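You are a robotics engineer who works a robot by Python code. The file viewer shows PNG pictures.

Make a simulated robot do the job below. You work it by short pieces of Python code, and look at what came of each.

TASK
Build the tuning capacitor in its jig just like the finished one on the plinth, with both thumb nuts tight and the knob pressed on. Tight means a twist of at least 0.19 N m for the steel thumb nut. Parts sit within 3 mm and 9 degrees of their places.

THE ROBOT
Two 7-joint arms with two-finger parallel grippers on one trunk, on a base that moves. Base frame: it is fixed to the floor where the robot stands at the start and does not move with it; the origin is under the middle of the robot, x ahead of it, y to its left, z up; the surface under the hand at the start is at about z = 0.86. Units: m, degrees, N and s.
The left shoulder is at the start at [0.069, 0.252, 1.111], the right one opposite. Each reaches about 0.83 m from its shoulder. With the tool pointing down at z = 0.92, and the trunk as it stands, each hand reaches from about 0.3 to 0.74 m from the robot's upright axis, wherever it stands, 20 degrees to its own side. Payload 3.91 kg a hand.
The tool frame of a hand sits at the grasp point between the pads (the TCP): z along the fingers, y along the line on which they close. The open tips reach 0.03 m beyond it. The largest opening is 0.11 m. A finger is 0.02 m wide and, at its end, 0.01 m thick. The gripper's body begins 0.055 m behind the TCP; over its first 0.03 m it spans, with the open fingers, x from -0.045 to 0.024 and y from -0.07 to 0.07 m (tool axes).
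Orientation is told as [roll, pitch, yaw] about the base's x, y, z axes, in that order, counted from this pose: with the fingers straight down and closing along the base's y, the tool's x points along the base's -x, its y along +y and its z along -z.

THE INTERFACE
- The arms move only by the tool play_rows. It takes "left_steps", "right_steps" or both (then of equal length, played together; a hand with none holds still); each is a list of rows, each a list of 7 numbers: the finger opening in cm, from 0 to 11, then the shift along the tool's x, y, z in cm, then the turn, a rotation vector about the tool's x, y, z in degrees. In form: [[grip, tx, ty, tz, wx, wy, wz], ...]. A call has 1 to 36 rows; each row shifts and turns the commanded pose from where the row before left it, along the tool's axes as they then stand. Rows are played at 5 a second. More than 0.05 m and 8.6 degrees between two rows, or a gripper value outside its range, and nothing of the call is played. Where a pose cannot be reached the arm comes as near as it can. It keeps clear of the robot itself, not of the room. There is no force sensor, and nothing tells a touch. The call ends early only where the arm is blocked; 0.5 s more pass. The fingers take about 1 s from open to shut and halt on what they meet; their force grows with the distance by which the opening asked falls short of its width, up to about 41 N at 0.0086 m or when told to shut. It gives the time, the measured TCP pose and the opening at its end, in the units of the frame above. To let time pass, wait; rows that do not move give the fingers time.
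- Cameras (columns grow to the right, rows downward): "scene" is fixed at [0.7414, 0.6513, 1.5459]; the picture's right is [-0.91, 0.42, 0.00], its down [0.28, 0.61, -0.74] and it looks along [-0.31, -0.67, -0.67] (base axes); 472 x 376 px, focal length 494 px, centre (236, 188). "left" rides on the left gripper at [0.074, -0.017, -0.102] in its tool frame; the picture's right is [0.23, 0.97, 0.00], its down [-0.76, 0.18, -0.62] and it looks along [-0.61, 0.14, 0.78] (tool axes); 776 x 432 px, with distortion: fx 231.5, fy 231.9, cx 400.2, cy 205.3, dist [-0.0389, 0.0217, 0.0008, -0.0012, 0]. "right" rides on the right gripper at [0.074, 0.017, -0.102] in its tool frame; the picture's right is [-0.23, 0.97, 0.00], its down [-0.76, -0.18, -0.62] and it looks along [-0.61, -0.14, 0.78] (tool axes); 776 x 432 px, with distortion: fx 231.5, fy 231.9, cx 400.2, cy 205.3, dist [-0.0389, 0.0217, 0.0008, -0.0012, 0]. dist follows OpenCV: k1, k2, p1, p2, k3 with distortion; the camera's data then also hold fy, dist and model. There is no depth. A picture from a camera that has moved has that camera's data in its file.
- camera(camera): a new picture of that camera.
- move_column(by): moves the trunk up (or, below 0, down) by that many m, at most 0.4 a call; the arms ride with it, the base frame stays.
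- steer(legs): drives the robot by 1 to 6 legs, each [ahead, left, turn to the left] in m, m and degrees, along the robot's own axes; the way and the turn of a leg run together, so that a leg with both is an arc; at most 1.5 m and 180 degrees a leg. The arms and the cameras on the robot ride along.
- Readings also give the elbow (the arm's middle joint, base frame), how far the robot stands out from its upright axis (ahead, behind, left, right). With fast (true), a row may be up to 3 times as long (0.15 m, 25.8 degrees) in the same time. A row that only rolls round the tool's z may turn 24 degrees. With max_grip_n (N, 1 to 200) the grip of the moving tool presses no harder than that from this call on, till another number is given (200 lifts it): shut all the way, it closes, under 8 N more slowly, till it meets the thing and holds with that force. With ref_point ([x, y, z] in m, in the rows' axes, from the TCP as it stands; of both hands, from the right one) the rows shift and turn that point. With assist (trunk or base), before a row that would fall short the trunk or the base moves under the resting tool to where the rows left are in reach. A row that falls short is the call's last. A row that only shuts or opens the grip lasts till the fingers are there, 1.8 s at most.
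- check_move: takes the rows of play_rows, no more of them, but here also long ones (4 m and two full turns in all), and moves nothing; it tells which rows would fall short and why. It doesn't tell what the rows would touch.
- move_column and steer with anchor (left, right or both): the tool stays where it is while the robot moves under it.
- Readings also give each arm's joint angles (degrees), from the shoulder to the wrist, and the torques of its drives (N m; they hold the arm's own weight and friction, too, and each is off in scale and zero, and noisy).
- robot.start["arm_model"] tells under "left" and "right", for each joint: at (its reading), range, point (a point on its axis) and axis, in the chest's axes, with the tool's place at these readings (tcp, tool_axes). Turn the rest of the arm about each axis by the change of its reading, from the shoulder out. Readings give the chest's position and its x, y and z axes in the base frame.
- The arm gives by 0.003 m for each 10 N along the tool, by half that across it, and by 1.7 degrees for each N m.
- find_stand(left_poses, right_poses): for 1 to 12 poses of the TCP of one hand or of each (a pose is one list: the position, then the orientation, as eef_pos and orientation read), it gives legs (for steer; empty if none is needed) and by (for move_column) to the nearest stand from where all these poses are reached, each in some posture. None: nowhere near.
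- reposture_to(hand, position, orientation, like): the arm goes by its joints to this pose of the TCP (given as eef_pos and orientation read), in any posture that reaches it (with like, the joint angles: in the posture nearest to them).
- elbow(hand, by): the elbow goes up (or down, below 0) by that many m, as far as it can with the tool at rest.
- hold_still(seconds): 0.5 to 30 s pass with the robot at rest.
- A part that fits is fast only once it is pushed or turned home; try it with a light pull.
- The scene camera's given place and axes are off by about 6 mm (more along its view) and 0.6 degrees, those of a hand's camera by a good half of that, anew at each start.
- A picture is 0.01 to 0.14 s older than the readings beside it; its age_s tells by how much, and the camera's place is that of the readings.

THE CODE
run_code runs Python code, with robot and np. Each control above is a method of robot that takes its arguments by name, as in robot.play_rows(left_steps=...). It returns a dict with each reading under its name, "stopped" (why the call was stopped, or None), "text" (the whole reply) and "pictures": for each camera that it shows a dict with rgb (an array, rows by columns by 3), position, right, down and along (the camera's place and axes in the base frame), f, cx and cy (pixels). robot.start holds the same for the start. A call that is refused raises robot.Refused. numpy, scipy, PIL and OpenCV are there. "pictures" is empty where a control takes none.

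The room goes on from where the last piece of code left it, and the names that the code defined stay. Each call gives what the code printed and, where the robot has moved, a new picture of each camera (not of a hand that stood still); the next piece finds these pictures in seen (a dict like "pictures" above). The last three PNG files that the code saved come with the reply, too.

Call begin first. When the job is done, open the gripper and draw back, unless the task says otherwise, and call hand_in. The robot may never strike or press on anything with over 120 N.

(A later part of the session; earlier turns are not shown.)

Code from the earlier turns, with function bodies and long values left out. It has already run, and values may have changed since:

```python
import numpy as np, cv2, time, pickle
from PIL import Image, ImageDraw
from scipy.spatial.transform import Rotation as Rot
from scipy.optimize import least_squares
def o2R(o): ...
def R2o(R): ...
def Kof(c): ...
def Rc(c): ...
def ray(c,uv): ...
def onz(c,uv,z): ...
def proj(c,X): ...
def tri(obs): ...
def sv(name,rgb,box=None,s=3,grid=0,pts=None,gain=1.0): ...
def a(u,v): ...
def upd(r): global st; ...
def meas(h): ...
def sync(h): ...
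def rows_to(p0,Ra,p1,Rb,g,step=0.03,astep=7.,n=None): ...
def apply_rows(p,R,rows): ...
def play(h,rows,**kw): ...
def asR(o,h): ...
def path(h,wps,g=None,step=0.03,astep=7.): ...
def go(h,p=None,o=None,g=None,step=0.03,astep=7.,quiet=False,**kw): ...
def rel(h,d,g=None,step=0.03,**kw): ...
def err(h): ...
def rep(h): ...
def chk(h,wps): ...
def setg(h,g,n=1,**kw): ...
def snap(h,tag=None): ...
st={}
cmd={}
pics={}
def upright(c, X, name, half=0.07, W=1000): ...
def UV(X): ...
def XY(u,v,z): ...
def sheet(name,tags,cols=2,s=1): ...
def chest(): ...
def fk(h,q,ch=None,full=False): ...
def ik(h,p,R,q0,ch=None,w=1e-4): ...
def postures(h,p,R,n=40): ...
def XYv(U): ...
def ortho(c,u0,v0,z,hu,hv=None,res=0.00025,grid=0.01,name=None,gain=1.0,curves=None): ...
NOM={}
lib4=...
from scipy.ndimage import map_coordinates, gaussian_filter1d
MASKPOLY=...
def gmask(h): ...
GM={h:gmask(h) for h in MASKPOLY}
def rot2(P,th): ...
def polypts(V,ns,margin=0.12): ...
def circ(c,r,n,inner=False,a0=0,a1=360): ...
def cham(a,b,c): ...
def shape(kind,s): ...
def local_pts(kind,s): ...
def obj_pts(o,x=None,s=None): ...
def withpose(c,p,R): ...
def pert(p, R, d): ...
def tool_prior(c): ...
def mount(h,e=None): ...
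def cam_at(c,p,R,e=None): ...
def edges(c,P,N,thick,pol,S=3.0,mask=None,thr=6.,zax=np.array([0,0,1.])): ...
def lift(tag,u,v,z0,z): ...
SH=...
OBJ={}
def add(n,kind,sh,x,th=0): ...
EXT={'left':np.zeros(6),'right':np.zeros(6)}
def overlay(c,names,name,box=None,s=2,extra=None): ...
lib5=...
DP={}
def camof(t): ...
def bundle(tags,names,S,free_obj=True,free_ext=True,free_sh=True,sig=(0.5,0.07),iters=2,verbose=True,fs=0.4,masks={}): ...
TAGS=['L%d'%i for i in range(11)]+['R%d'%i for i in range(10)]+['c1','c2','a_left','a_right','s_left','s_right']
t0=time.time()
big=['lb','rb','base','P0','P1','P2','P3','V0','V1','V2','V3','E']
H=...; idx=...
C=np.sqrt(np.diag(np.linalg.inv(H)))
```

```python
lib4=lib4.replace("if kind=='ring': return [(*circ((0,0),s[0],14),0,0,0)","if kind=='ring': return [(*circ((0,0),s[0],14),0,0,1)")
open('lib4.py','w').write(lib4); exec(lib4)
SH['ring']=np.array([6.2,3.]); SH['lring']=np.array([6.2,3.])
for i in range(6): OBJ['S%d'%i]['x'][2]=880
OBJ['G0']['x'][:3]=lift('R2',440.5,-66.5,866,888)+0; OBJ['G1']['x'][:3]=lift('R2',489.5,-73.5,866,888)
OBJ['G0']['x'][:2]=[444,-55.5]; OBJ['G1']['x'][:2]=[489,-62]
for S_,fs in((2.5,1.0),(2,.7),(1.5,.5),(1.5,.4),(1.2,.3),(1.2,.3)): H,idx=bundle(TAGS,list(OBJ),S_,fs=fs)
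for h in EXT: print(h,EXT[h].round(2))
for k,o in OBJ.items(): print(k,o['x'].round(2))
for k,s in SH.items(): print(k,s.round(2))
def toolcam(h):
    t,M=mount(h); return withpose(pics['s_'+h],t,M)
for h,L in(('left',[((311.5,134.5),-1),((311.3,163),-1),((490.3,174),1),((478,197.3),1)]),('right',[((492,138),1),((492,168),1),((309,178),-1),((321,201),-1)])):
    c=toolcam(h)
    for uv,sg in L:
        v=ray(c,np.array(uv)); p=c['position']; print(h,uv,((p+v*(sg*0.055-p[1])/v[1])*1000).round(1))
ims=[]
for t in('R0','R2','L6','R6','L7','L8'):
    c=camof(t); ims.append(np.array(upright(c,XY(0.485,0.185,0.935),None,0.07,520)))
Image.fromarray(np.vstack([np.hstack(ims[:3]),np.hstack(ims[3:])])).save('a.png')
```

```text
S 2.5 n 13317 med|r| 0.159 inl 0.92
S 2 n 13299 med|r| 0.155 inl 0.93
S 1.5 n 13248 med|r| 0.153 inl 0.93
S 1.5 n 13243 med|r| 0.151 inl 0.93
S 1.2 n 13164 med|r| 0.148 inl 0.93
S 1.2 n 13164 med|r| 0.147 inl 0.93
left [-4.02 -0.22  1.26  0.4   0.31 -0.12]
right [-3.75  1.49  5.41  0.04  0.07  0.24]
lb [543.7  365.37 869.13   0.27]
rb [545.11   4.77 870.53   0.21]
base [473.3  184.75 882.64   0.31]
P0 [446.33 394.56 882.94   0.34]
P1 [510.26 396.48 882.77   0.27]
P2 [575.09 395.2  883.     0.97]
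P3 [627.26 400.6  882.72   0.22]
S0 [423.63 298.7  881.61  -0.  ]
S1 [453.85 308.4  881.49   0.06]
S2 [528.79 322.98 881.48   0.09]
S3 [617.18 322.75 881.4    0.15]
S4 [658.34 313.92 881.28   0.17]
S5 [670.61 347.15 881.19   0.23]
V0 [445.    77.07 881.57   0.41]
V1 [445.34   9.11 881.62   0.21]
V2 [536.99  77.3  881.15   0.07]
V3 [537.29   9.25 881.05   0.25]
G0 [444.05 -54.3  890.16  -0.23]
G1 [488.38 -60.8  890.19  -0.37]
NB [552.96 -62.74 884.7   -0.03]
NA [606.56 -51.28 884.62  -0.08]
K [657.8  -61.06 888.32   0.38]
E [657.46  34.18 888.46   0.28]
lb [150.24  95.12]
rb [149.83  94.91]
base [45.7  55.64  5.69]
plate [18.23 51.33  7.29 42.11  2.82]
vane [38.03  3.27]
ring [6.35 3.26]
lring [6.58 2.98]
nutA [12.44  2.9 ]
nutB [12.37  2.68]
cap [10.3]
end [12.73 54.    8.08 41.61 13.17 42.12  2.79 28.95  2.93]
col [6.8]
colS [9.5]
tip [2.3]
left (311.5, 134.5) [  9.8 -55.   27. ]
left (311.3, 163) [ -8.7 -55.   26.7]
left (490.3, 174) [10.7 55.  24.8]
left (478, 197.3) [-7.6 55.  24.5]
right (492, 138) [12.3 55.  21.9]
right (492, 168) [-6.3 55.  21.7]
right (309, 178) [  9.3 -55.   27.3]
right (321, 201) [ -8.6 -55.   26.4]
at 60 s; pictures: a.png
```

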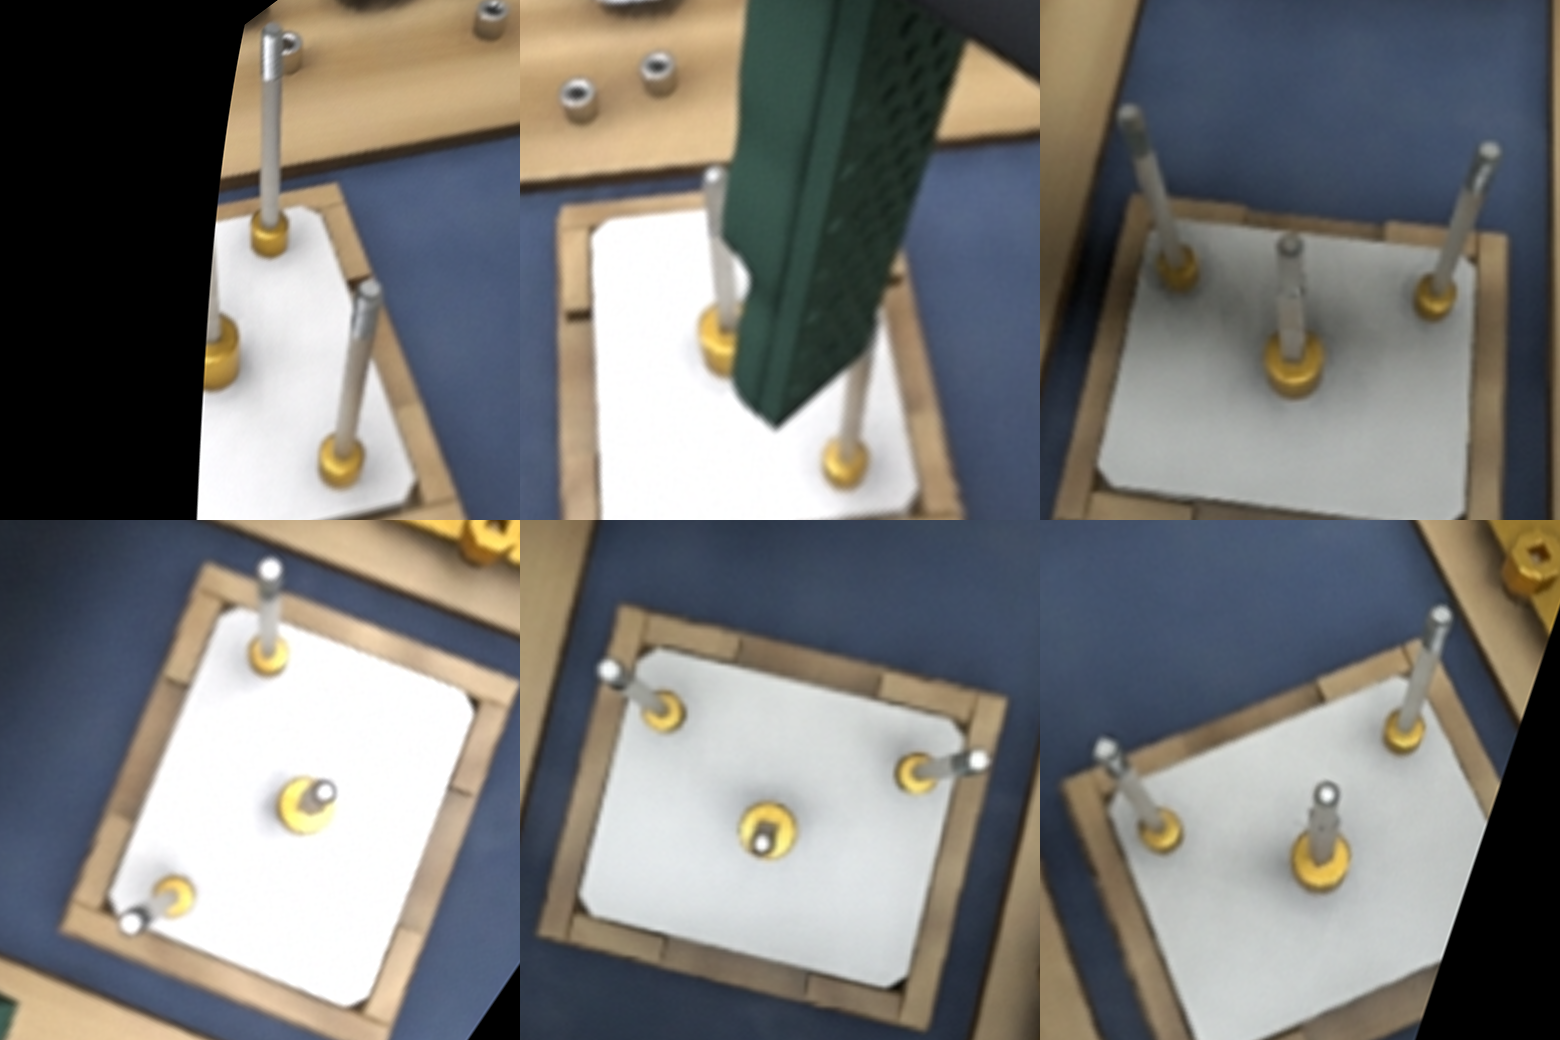

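```python
def crops(name,items,hu=0.012,res=0.0001,cols=6,gain=1.0):
    ims=[]
    for t,u,v,z in items:
        c=camof(t) if isinstance(t,str) else t
        im=ortho(c,u/1000,v/1000,z/1000,hu,res=res,grid=0,gain=gain); d=ImageDraw.Draw(im); n=im.width/2
        for k in range(-int(hu*1000)//2*2,int(hu*1000)+1,2):
            x=n+k/1000/res; d.point([x,n],fill=(255,0,0)); d.point([n,x],fill=(255,0,0))
        d.ellipse([n-1,n-1,n+1,n+1],fill=(255,0,0)); d.text((2,2),t if isinstance(t,str) else '',fill=(255,0,255))
        m=int(round(2*hu/res)); ims.append(np.array(im)[:m,:m])
    while len(ims)%cols: ims.append(ims[0]*0)
    Image.fromarray(np.vstack([np.hstack(ims[i:i+cols]) for i in range(0,len(ims),cols)])).save(name)
ts=['R6','L7','L8','R7','L6','L5']
crops('a.png',[(t,u,v,z) for u,v,z in((498,227,978),(498.5,142.8,978),(469.3,184.7,978)) for t in ts])
crops('b.png',[(t,u,v,z) for u,v,z in((498,227,891.5),(498.5,142.8,891.5),(469.3,184.7,897)) for t in ts])
```

```text
at 60 s; pictures: a.png, b.png
```

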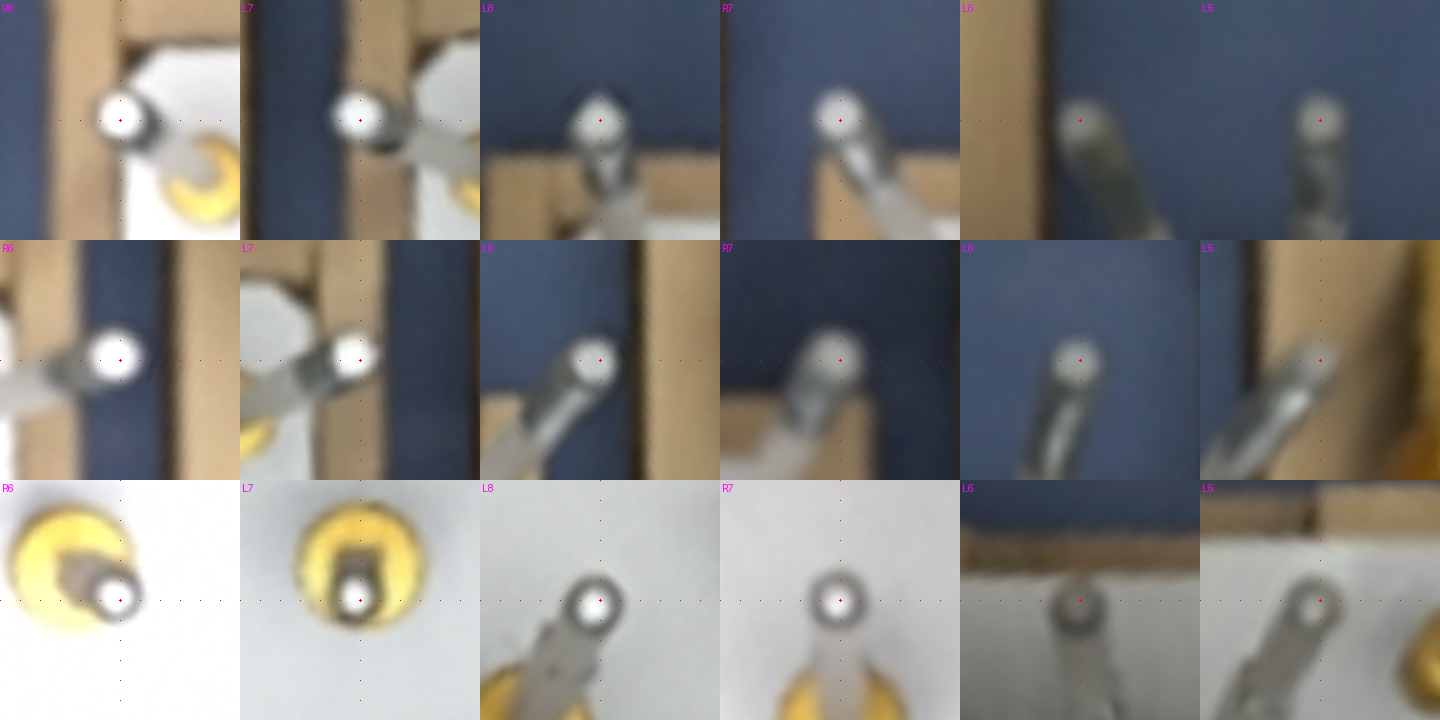

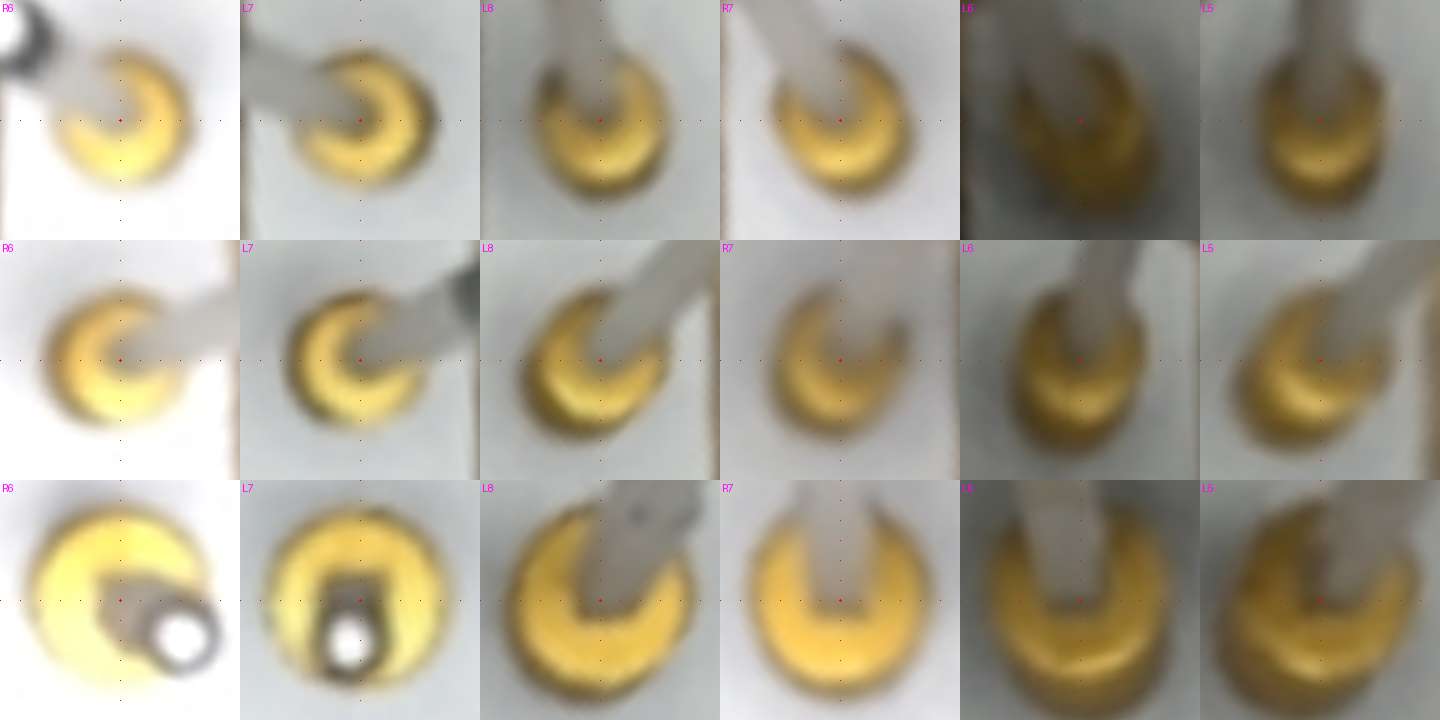

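```python
lib6=r'''
STATIC=['lb','rb','base']
def present(): return [n for n in OBJ if not OBJ[n].get('gone')]
def locate(t,names=None,mask=None,verbose=True,sig=(0.5,0.07)):
    names=names or present(); c=pics[t]
    m={t:GM[c['cam']] if mask is None else mask}
    for S_,fs in((3,1.0),(2,.5),(1.3,.3)):
        H,idx=bundle([t],names,S_,False,False,False,sig=sig,verbose=False,fs=fs,masks=m,iters=3)
    cc=camof(t); p,R=cc['tool']; pc,Rcm=c[c['cam']+'_cmd']
    if verbose: print(t,'tool UV',(UV(p)*1000).round(2),'o',R2o(R).round(2),'true-cmd',(UV(p-pc)*1000).round(2),'dp',DP[t].round(2),'sd',np.sqrt(np.diag(np.linalg.inv(H)))[:3].round(2))
    return cc
def look(h,tag=None,**kw):
    tag=tag or 'p%d'%len(pics); snap(h,tag); DP.pop(tag,None); c=locate(tag,**kw); c['tag']=tag; return c
def M(u,v,z): return XY(u/1000,v/1000,z/1000)
'''
open('lib6.py','w').write(lib6); exec(lib6)
PL=np.array([498.3,227.05,977.7]); PR=np.array([498.7,143.3,977.3]); SF=np.array([469.5,185.0,976.5])
go('left',M(420,460,1100),-19)
go('right',M(420,100,1080),[0,-20,-19])
go('right',M(420,185,1030),[0,-40,-19])
go('right',M(430,185,985),[0,-45,-19])
c=look('right','j1')
upright(c,M(480,185,945),'a.png',0.065)
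```

```text
left t=61.1 [0.548  0.2983 1.1022] [-0.2, -0.1, -19.1] w 0.11 err mm [1.1 0.1 2.2] deg [-0.2 -0.  -0.1]
right t=62.7 [ 0.4299 -0.0412  1.0796] [0.1, -19.9, -18.9] w 0.1098 err mm [ 0.2  1.  -0.4] deg [0.1 0.1 0.1]
right t=64.1 [0.4563 0.0399 1.0283] [0.2, -40.0, -19.3] w 0.1098 err mm [-1.   1.7 -1.7] deg [ 0.1 -0.1 -0.2]
right t=65.0 [0.4678 0.0359 0.983 ] [0.3, -45.0, -19.3] w 0.1098 err mm [ 1.  1. -2.] deg [ 0.2 -0.1 -0.1]
j1 tool UV [431.37 185.77 983.07] o [  0.01 -45.04 -19.03] true-cmd [ 1.37  0.77 -1.93] dp [ 1.14 -0.52 -0.49 -0.14  0.03  0.05] sd [0.1  0.08 0.06]
at 65 s; pictures: scene, right, left, a.png
```

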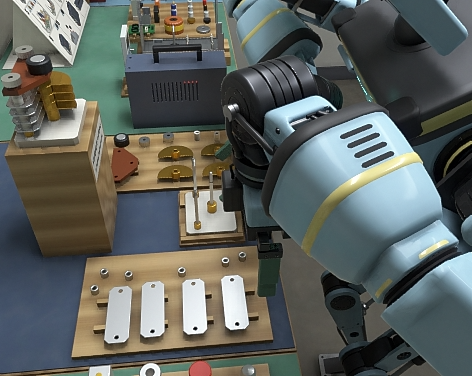

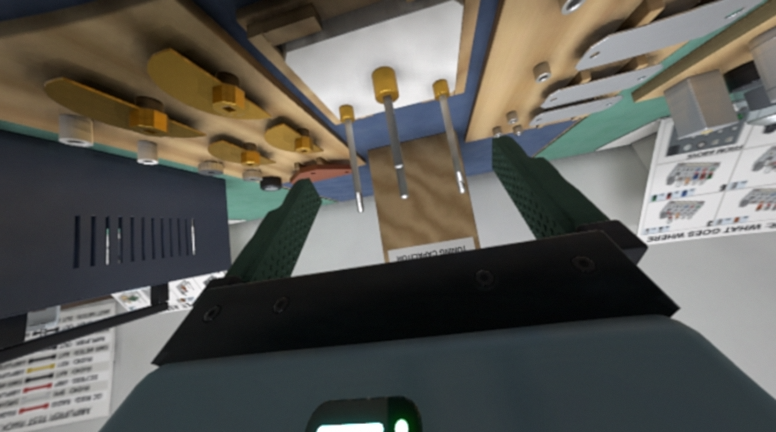

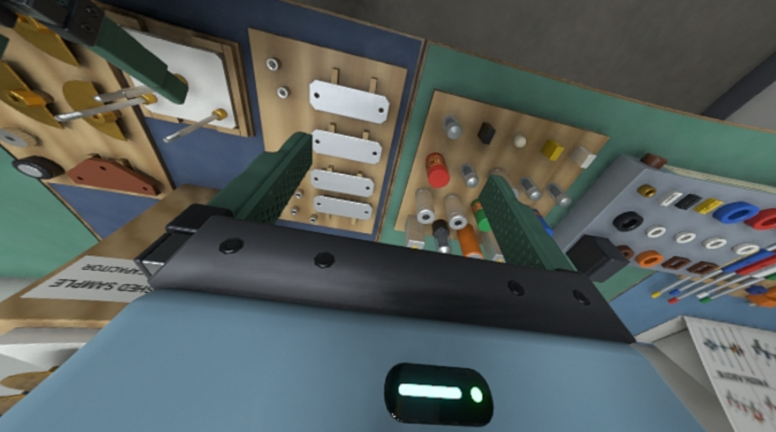

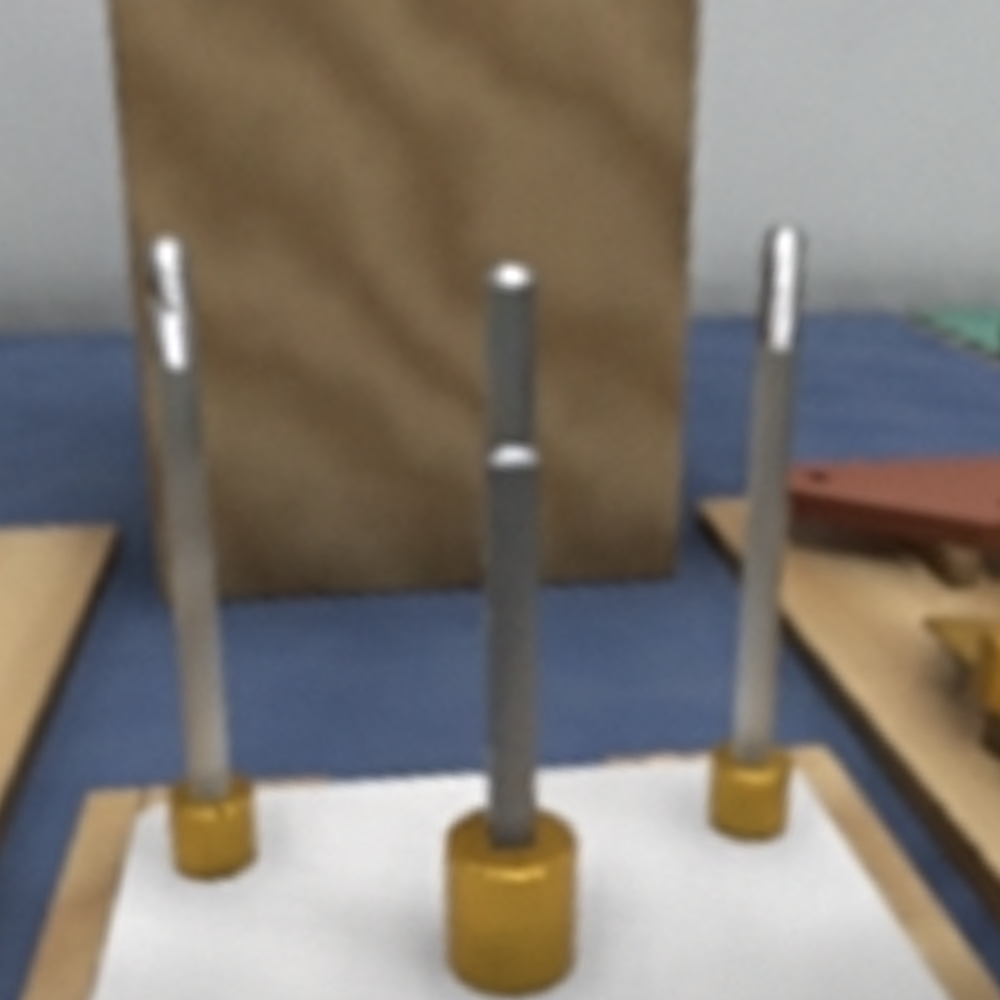

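```python
def vplane(c,u0,v0,z0,az,hw,hh,res=0.0001,grid=5,name=None,gain=1.0):
    # rectified onto the vertical plane through (u0,v0) facing the camera (az=None) ; mm
    X0=M(u0,v0,z0); a=X0-c['position']; a[2]=0; a/=np.linalg.norm(a)
    if az is not None: a=XY(np.cos(np.radians(az)),np.sin(np.radians(az)),0)
    r=np.cross(a,[0,0,1.]); xs=np.arange(-hw,hw,res*1000); zs=np.arange(hh,-hh,-res*1000)
    gx,gz=np.meshgrid(xs,zs); Q=X0+gx[...,None]/1000*r+gz[...,None]/1000*np.array([0,0,1.])
    uv=proj(c,Q.reshape(-1,3)).reshape(gx.shape+(2,)).astype(np.float32)
    a=cv2.remap(c['rgb'],uv[...,0],uv[...,1],cv2.INTER_CUBIC)
    if gain!=1: a=(255*(a/255.)**(1/gain)).astype(np.uint8)
    im=Image.fromarray(a); d=ImageDraw.Draw(im); k=res*1000
    if grid:
        for z in np.arange(np.ceil((z0-hh)/grid)*grid,z0+hh,grid):
            y=(z0+hh-z)/k; d.text((0,y-5),'%.0f'%z,fill=(255,0,255))
            for x in np.arange(-(hw//grid)*grid,hw,grid):
                xx=(x+hw)/k; d.ellipse([xx-1,y-1,xx+1,y+1],fill=(255,0,0) if x==0 else (0,255,255))
    if name: im.save(name)
    return im
def hcat(name,ims):
    h=max(i.height for i in ims); W=Image.new('RGB',(sum(i.width for i in ims),h)); x=0
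    for i in ims: W.paste(i,(x,0)); x+=i.width
    W.save(name)
hcat('a.png',[vplane(c,*PL[:2],935,None,12,55),vplane(c,*SF[:2],935,None,15,55),vplane(c,*PR[:2],935,None,12,55),vplane(c,445,77,895,None,25,30,gain=1.3)])
sv('b.png',np.ascontiguousarray(c['rgb'][::-1,::-1]),(410,220,760,400),4.4,gain=1.3)
cb=camof('b3')
Xs,e=tri([(cb,proj(pics['b3'],np.array([0.725,-0.055,1.145]))),(camof('b4'),proj(pics['b4'],np.array([0.725,-0.055,1.145])))])
def unup(c,X,px,half=0.07,W=1000):
    p=np.array(c['position']); a=np.array(X)-p; a/=np.linalg.norm(a); r=np.cross(a,[0,0,1.]); r/=np.linalg.norm(r); dn=np.cross(a,r)
    return proj(c,X+(px[0]/(W-1)*2-1)*half*r+(px[1]/(W-1)*2-1)*half*dn)
X=np.array([0.725,-0.055,1.145])
sS,e=tri([(cb,unup(pics['b3'],X,(487,345))),(camof('b4'),unup(pics['b4'],X,(532,355)))]); sS=UV(sS)*1000; print(sS,e)
sR,e=tri([(cb,unup(pics['b3'],X,(762,403))),(camof('b4'),unup(pics['b4'],X,(912,405)))]); sR=UV(sR)*1000; print(sR,e)
hcat('c.png',[vplane(cb,*sS[:2],1150,None,22,55),vplane(cb,*sR[:2],1150,None,18,55),vplane(camof('b4'),*sS[:2],1150,None,22,55),vplane(camof('b4'),*sR[:2],1150,None,18,55)])
```

```text
[ 710.2769  186.4878 1165.9563] [array([-0.2, -0.9]), array([0.2, 0.8])]
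[ 739.3298  143.6457 1158.6519] [array([-0.1, -0.3]), array([0.1, 0.3])]
at 65 s; pictures: a.png, b.png, c.png
```

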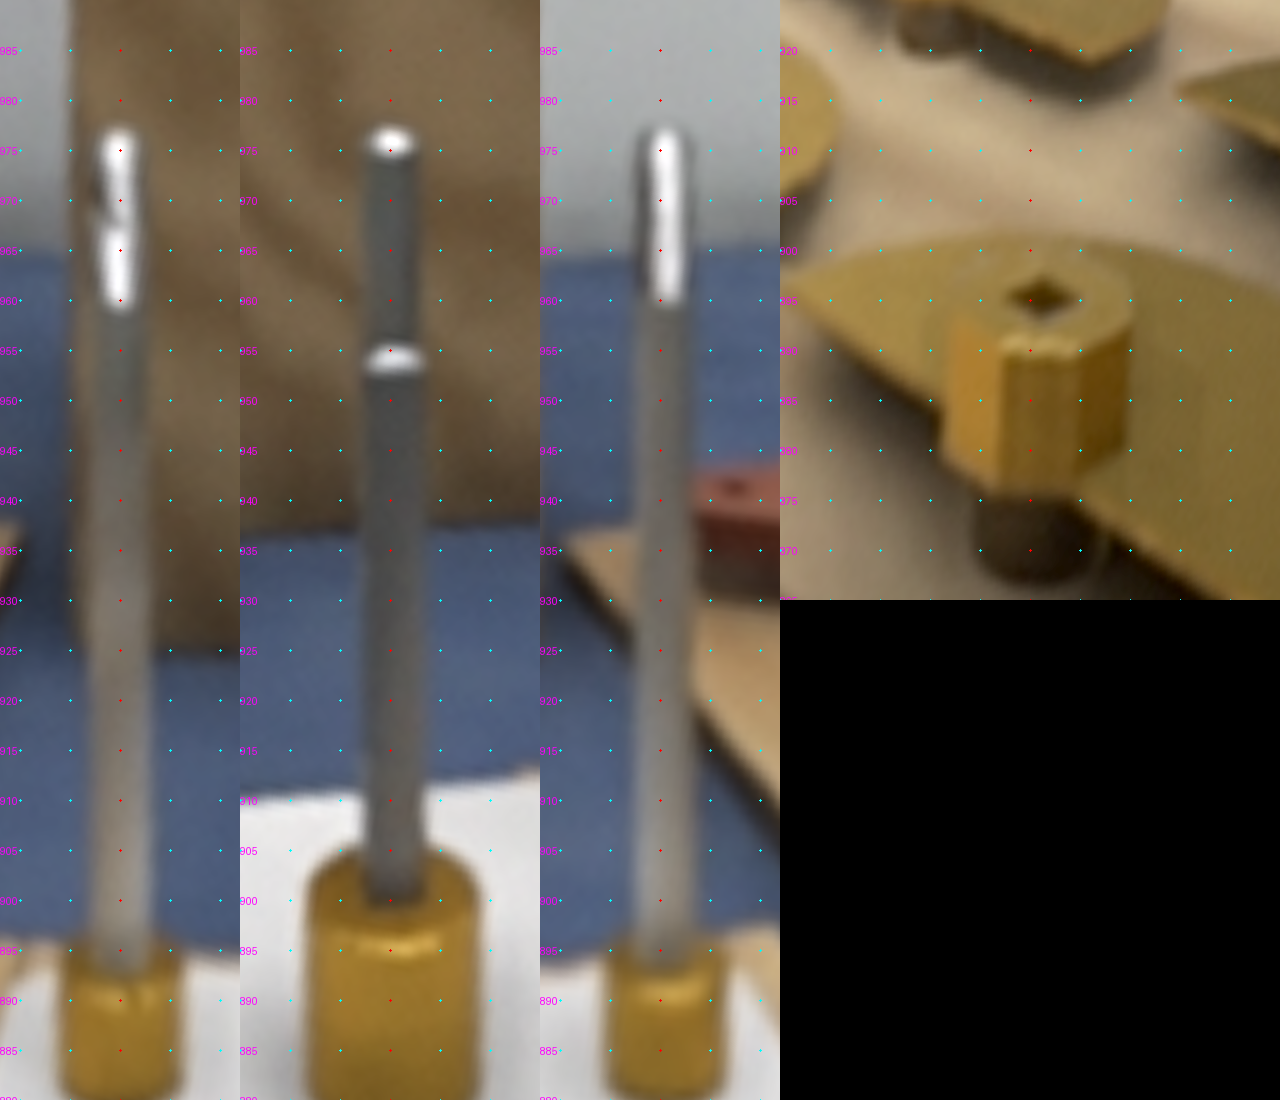

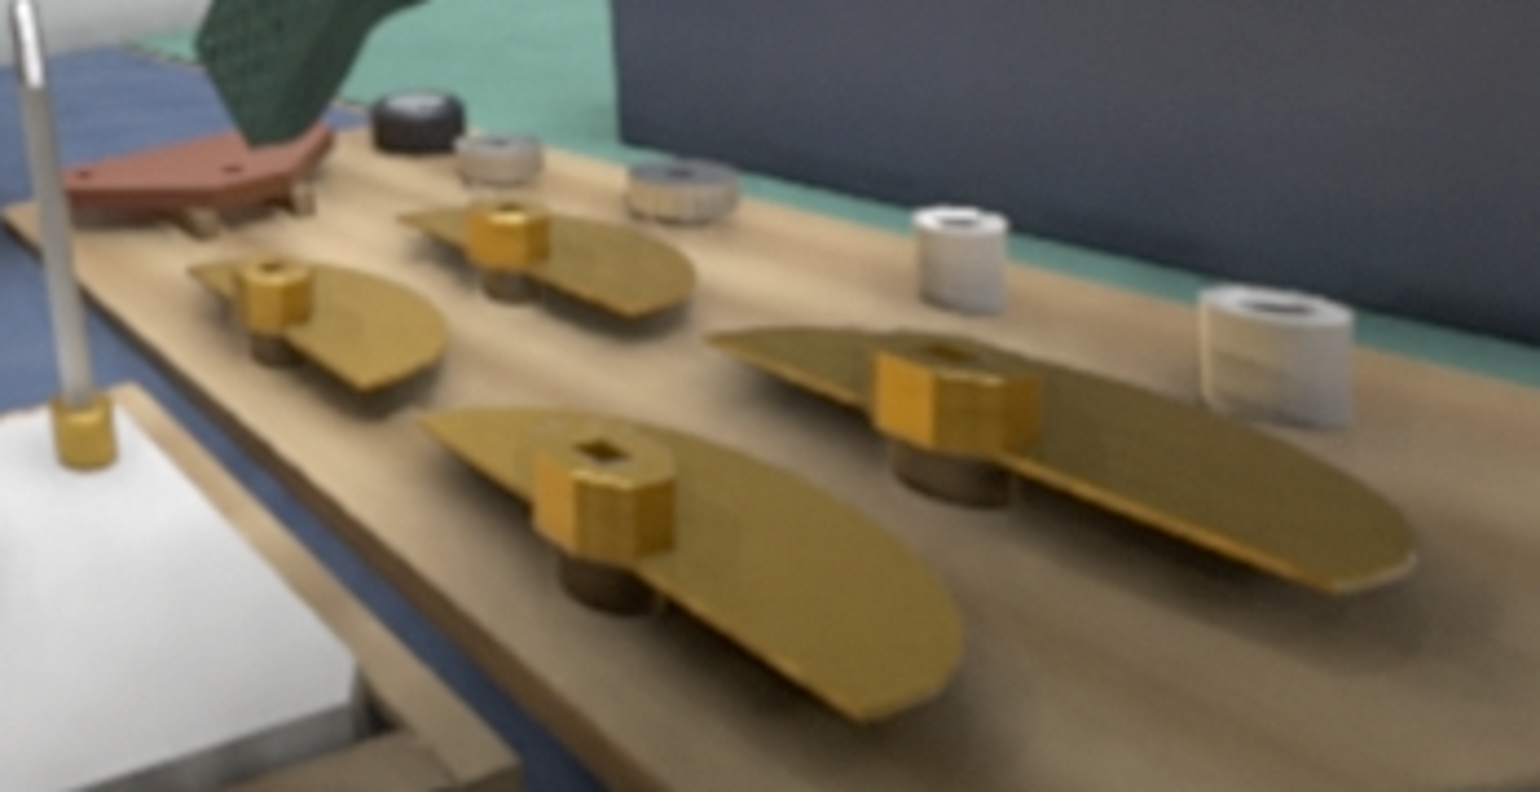

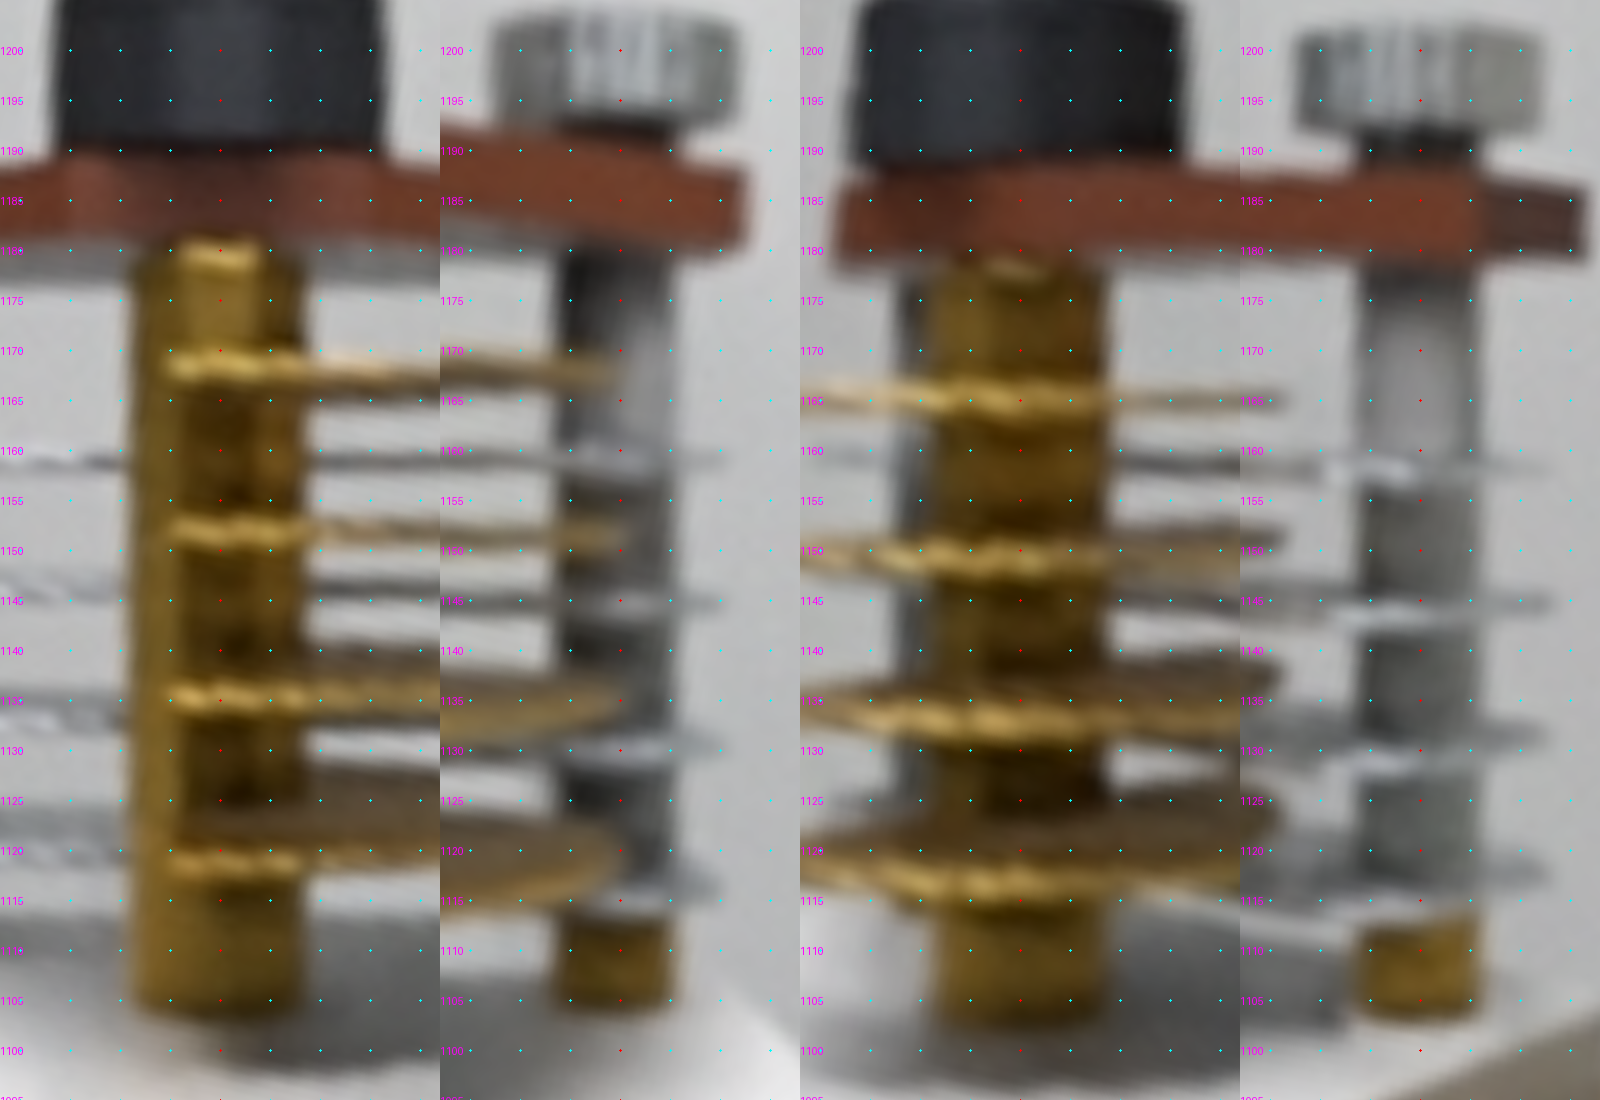

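```python
go('right',M(420,185,1040),[0,-40,-19])
go('right',M(430,0,1080),[0,0,-19])
go('left',M(446,395,1000),-19)
for h in('left','right'):
    for g in(11,7,3.5,1.2):
        setg(h,g); snap(h,'f_%s_%g'%(h,g))
    setg(h,11)
for h,n in(('left','a.png'),('right','b.png')):
    ims=[np.array(sv(None,pics['f_%s_%g'%(h,g)]['rgb'],(290,120,510,220),3.6,grid=10,gain=1.5)) for g in(11,7,3.5,1.2)]
    Image.fromarray(np.vstack([np.hstack(ims[:2]),np.hstack(ims[2:])])).save(n)
```

```text
right t=65.9 [0.4584 0.0397 1.0384] [0.2, -40.2, -19.2] w 0.1098 err mm [ 1.1  1.5 -1.6] deg [ 0.1 -0.2 -0.1]
right t=67.7 [ 0.4077 -0.1386  1.0815] [0.1, 0.3, -19.0] w 0.1098 err mm [1.1 1.4 1.5] deg [ 0.2  0.3 -0. ]
left t=69.2 [0.5508 0.2268 1.0007] [-0.2, 0.0, -19.1] w 0.11 err mm [ 0.5 -1.5  0.7] deg [-0.2  0.1 -0.1]
left t=69.5 [0.5509 0.2267 1.0008] [-0.2, 0.0, -19.1] w 0.11 err mm [ 0.6 -1.6  0.8] deg [-0.2  0.1 -0.1]
left t=70.3 [0.5513 0.2292 0.9994] [-0.2, 0.0, -19.1] w 0.0701 err mm [ 1.   0.9 -0.6] deg [-0.2  0.1 -0.1]
left t=71.1 [0.5513 0.2292 0.9994] [-0.2, 0.0, -19.1] w 0.0349 err mm [ 1.   0.9 -0.6] deg [-0.2  0.1 -0.1]
left t=71.7 [0.5513 0.2291 0.9994] [-0.2, 0.0, -19.1] w 0.012 err mm [ 1.   0.8 -0.6] deg [-0.2  0.1 -0.1]
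left t=72.9 [0.5513 0.2291 0.9994] [-0.2, 0.0, -19.1] w 0.1097 err mm [ 1.   0.8 -0.6] deg [-0.2  0.1 -0.1]
right t=73.2 [ 0.4085 -0.1391  1.08  ] [-0.1, 0.1, -18.9] w 0.1098 err mm [ 1.9  0.9 -0. ] deg [-0.1  0.1  0.1]
right t=74.0 [ 0.4085 -0.1391  1.08  ] [-0.1, 0.1, -18.9] w 0.07 err mm [ 1.9  0.9 -0. ] deg [-0.1  0.1  0.1]
right t=74.8 [ 0.4085 -0.1391  1.08  ] [-0.1, 0.1, -18.9] w 0.0351 err mm [ 1.9  0.9 -0. ] deg [-0.1  0.1  0.1]
right t=75.4 [ 0.4085 -0.1391  1.08  ] [-0.1, 0.1, -18.9] w 0.0119 err mm [ 1.9  0.9 -0. ] deg [-0.1  0.1  0.1]
right t=76.6 [ 0.4085 -0.1391  1.08  ] [-0.1, 0.1, -18.9] w 0.11 err mm [ 1.9  0.9 -0. ] deg [-0.1  0.1  0.1]
at 77 s; pictures: scene, right, left, a.png, b.png
```

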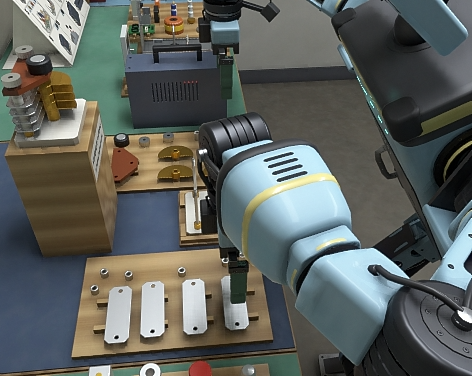

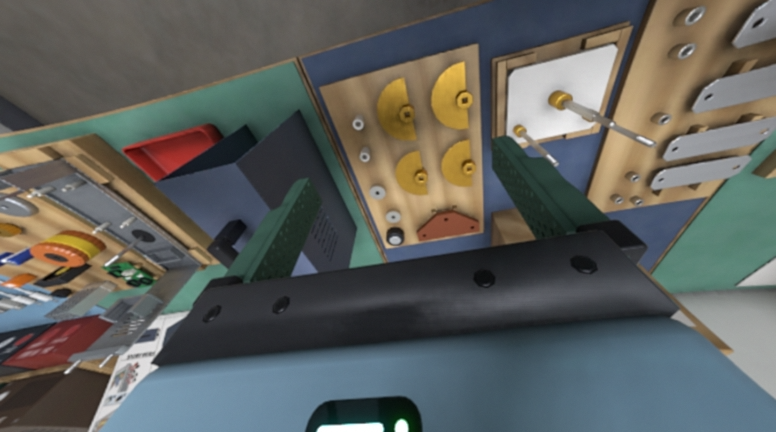

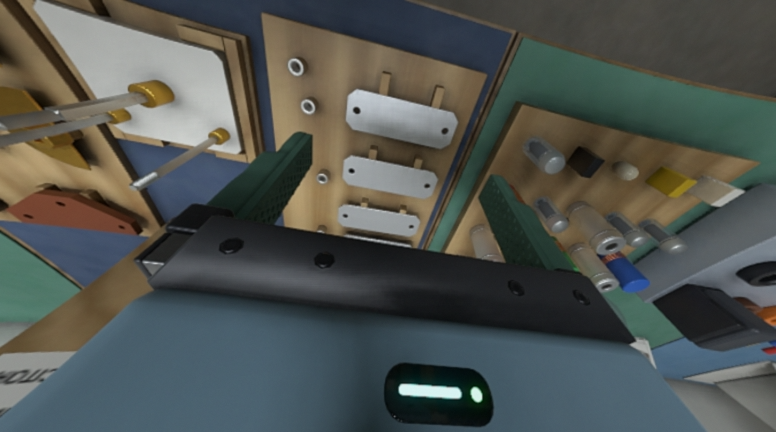

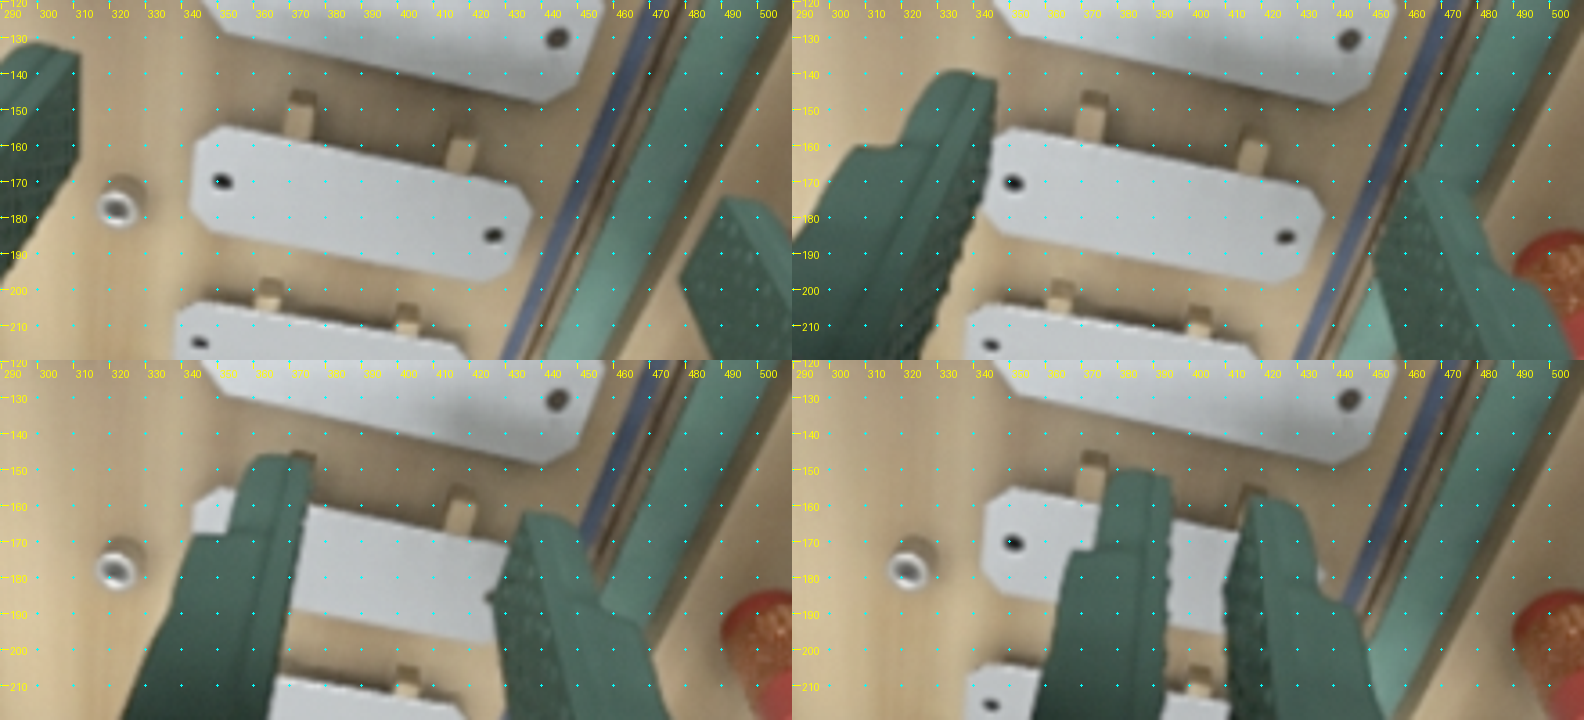

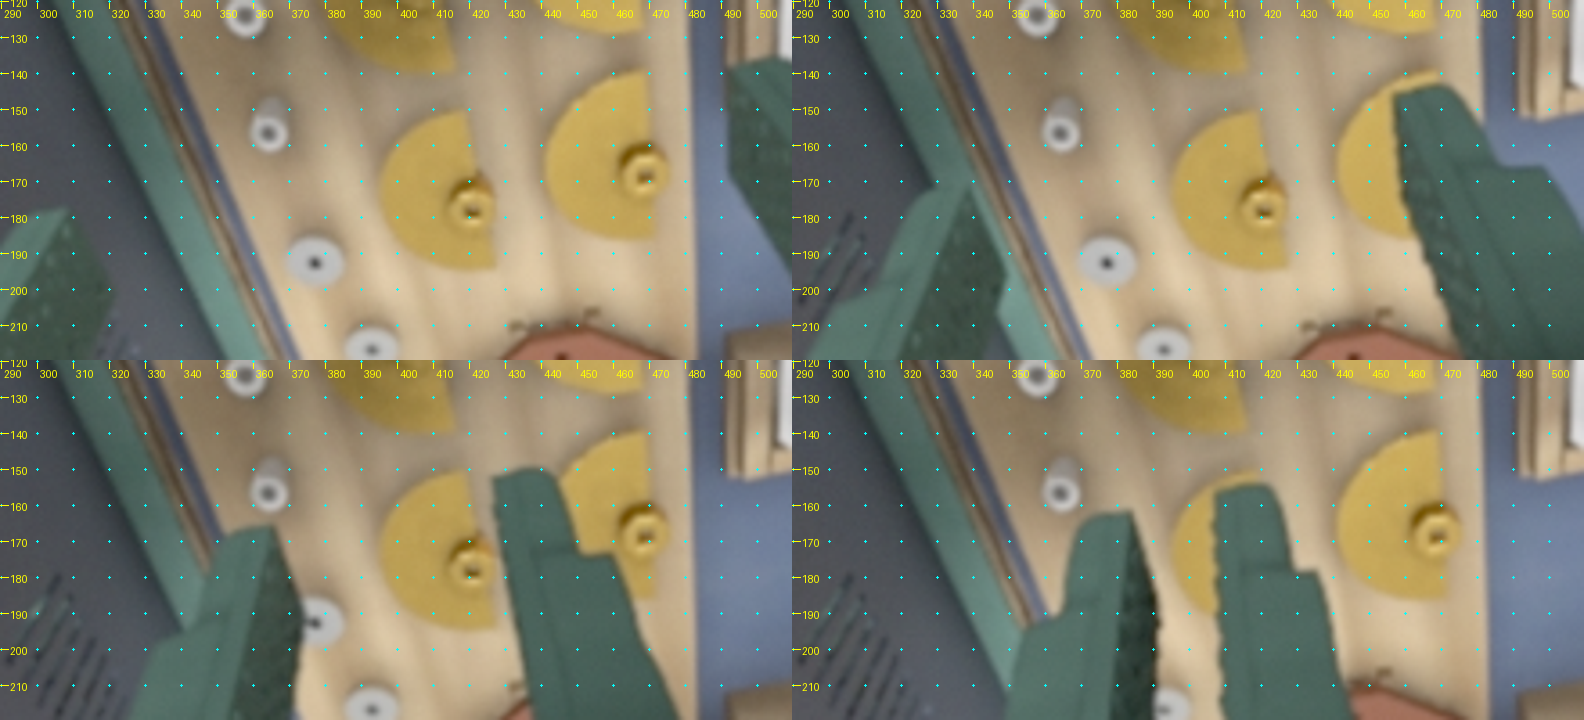

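```python
obsF={'left':{-1:[(110,(311.8,134.7)),(70.1,(346.5,141.8)),(34.9,(375.8,147.7)),(12,(394.8,151.8))],1:[(110,(490.3,174)),(70.1,(461.7,167.2)),(34.9,(435.2,161.6)),(12,(416.2,157))]},
 'right':{1:[(109.8,(491.8,138)),(70,(456.6,145.8)),(35.1,(426.2,152.2)),(11.9,(406.8,156.5))],-1:[(109.8,(308.7,177.5)),(70,(338.3,170.6)),(35.1,(365.4,165.5)),(11.9,(383.8,161.5))]}}
for h in obsF:
    c=toolcam(h)
    def f(x):
        return np.concatenate([proj(c,np.array([x[0],x[1]+sg*(w/2+x[3]),x[2]])/1000)-uv for sg in obsF[h] for w,uv in obsF[h][sg]])
    s=least_squares(f,[10,0,26,0]); print(h,s.x.round(2),np.abs(s.fun).max().round(2))
for g in(11,7,3.5,1.2):
    c=pics['f_left_%g'%g]
cL=locate('f_left_11'); cR=locate('f_right_11')
```

```text
left [ 9.53  0.72 27.86  0.91] 0.74
right [ 9.37  0.79 27.62  1.04] 0.6
f_left_11 tool UV [ 447.23  394.7  1000.39] o [ -0.08  -0.03 -19.06] true-cmd [ 1.23 -0.3   0.39] dp [-0.23  0.53 -0.79  0.08 -0.    0.07] sd [0.1  0.06 0.1 ]
f_right_11 tool UV [ 430.84    2.24 1080.  ] o [ -0.17   0.11 -18.94] true-cmd [0.84 2.24 0.  ] dp [ 0.53  0.78  0.12 -0.04 -0.01 -0.04] sd [0.11 0.13 0.11]
at 77 s; pictures: none, as the robot has not moved
```

```python
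lib7=r'''
TIPZ=27.7; FC=np.array([0,0.75,0])
BODY={'left':[(0,340),(135,255),(190,200),(235,205),(240,215),(592,270),(640,340),(776,430),(776,432),(0,432)],
      'right':[(0,432),(140,375),(146,360),(190,298),(208,274),(575,226),(580,219),(622,217),(651,245),(640,265),(684,307),(776,390),(776,432)]}
def fmask(h,w,dil=3):
    m=np.zeros((432,776),np.uint8); cv2.fillPoly(m,[np.array(BODY[h],np.int32)],1); c=toolcam(h)
    for sg in(-1,1):
        for (x0,t,z0,z1) in((10,9.5,8,TIPZ),(11,15,-20,10),(12,19,-55,-10)):
            P=np.array([[x,FC[1]+sg*(w/2+y),z] for x in(-x0,x0) for y in(0,t) for z in(z0,z1)])/1000
            cv2.fillConvexPoly(m,cv2.convexHull(np.round(proj(c,P)).astype(np.int32)),1)
    return cv2.dilate(m,np.ones((2*dil+1,)*2,np.uint8)) if dil else m
HELD={'left':None,'right':None}
def held_pts(h,H=None):
    H=H or HELD[h]; P,N,T,pl=local_pts(H['kind'],SH[H['sh']]); return (P@H['R'].T+H['t'])/1000,N@H['R'].T,T,pl
def fullmask(h,w):
    m=fmask(h,w)
    if HELD[h] is not None:
        P=held_pts(h)[0]; P=np.vstack([P,P+HELD[h]['R'][:,2]*-HELD[h].get('h',1)/1000])
        a=np.zeros_like(m); cv2.fillConvexPoly(a,cv2.convexHull(np.round(proj(toolcam(h),P)).astype(np.int32)),1)
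        m|=cv2.dilate(a,np.ones((11,11),np.uint8))
    return m
def look(h,tag=None,names=None,verbose=True):
    tag=tag or 'p%d'%len(pics); c=snap(h,tag); DP.pop(tag,None)
    c=locate(tag,names,fullmask(h,c[h+'_w']*1000),verbose); c['tag']=tag; LAST[h]=c; return c
LAST={}
def rotv(Ra,Rb): return np.degrees(Rot.from_matrix(Ra@Rb.T).as_rotvec())
def servo(h,p,R,tol=0.25,atol=0.12,n=5,axes=(1,1,1),gain=1.0,c=None,lim=6.0):
    # bring the TRUE tool pose to p,R
    R=asR(R,h)
    for i in range(n+1):
        c=look(h,verbose=False) if (c is None or i>0) else c
        pt,Rt=c['tool']; e=UV(p-pt)*1000*np.array(axes); a=rotv(R,Rt)
        print('  servo',c['tag'],'err',e.round(2),'ang',a.round(2))
        if np.abs(e).max()>lim: raise RuntimeError('servo error too large')
        if (np.abs(e[:2]).max()<tol and abs(e[2])<max(0.5,tol) and np.abs(a).max()<atol) or i==n: break
        go(h,cmd[h][0]+gain*M(*e),Rot.from_rotvec(np.radians(a*gain)).as_matrix()@cmd[h][1],quiet=True)
    return c
def pinch(u,v,ztip,yaw):
    R=o2R([0,0,yaw]); return M(u,v,ztip+TIPZ)-R@FC/1000,R
def rod_obs(c,x,r,zs,mask,S=1.5):
    X=XYv(np.c_[zs*0+x[0],zs*0+x[1],zs]/1000); d=X-c['position']; d[:,2]=0; D=np.linalg.norm(d,axis=1,keepdims=True); d/=D
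    s=np.c_[-d[:,1],d[:,0],d[:,2]]; k=r/1000/D
    N=np.vstack([sg*s*np.sqrt(1-k*k)-d*k for sg in(1,-1)]); return np.vstack([X,X])+N*r/1000,N
'''
open('lib7.py','w').write(lib7); exec(lib7)
lib4=lib4.replace("uv=proj(c,P); T=np.cross(zax,N)","uv=proj(c,P); T=np.cross(zax,N) if T is None else T").replace("zax=np.array([0,0,1.])):","zax=np.array([0,0,1.]),T=None):")
open('lib4.py','w').write(lib4); exec(lib4)
def fit_rod(x0,r0,zs,tags):
    x=np.r_[x0[:2],r0]; cs=[camof(t) for t in tags]
    for it in range(3):
        ob=[]
        for c,t in zip(cs,tags):
            P,N=rod_obs(c,x,x[2],zs,None)
            ok,m,n2,w=edges(c,P,N,np.zeros(len(P)),np.zeros(len(P)),1.2,fmask(c['cam'],c[c['cam']+'_w']*1000),thr=8,T=np.tile([0,0,1.],(len(P),1)))
            n=len(zs); both=ok[:n]&ok[n:]; ok=np.r_[both,both]
            if np.linalg.norm((M(x[0],x[1],0)-c['position'])[:2])>0.05: ob.append((c,ok,m,n2))
        f=lambda x:np.concatenate([np.sum((proj(c,rod_obs(c,x,x[2],zs,None)[0])-m)*n2,1)[ok] for c,ok,m,n2 in ob])
        s=least_squares(f,x,loss='cauchy',f_scale=0.3); x=s.x
    return x.round(2),len(s.fun),np.median(np.abs(s.fun)).round(2)
TG=TAGS+['j1','f_left_11','f_right_11']
for n,x in(('PL',PL),('PR',PR),('SF',SF)):
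    for zs in(np.arange(903,925,2.),np.arange(930,950,2.),np.arange(958,975,1.5)): print(n,zs[0],fit_rod(x,2.8,zs,TG))
c=pics['f_left_3.5']; im=c['rgb'].copy(); im[fmask('left',35,0)>0,0]=200; sv('a.png',im,None,1.5)
```

```text
PL 903.0 (array([498.35, 226.97,   2.87]), 302, np.float64(0.16))
PL 930.0 (array([498.41, 227.08,   2.9 ]), 318, np.float64(0.17))
PL 958.0 (array([498.33, 227.29,   3.04]), 220, np.float64(0.25))
PR 903.0 (array([498.77, 142.95,   2.86]), 352, np.float64(0.14))
PR 930.0 (array([498.75, 143.14,   2.86]), 328, np.float64(0.23))
PR 958.0 (array([498.85, 143.71,   2.65]), 272, np.float64(0.27))
SF 903.0 (array([469.49, 184.79,   3.94]), 268, np.float64(0.23))
SF 930.0 (array([469.54, 184.84,   3.97]), 220, np.float64(0.2))
SF 958.0 (array([469.5 , 185.03,   2.94]), 290, np.float64(0.18))
at 77 s; pictures: a.png
```

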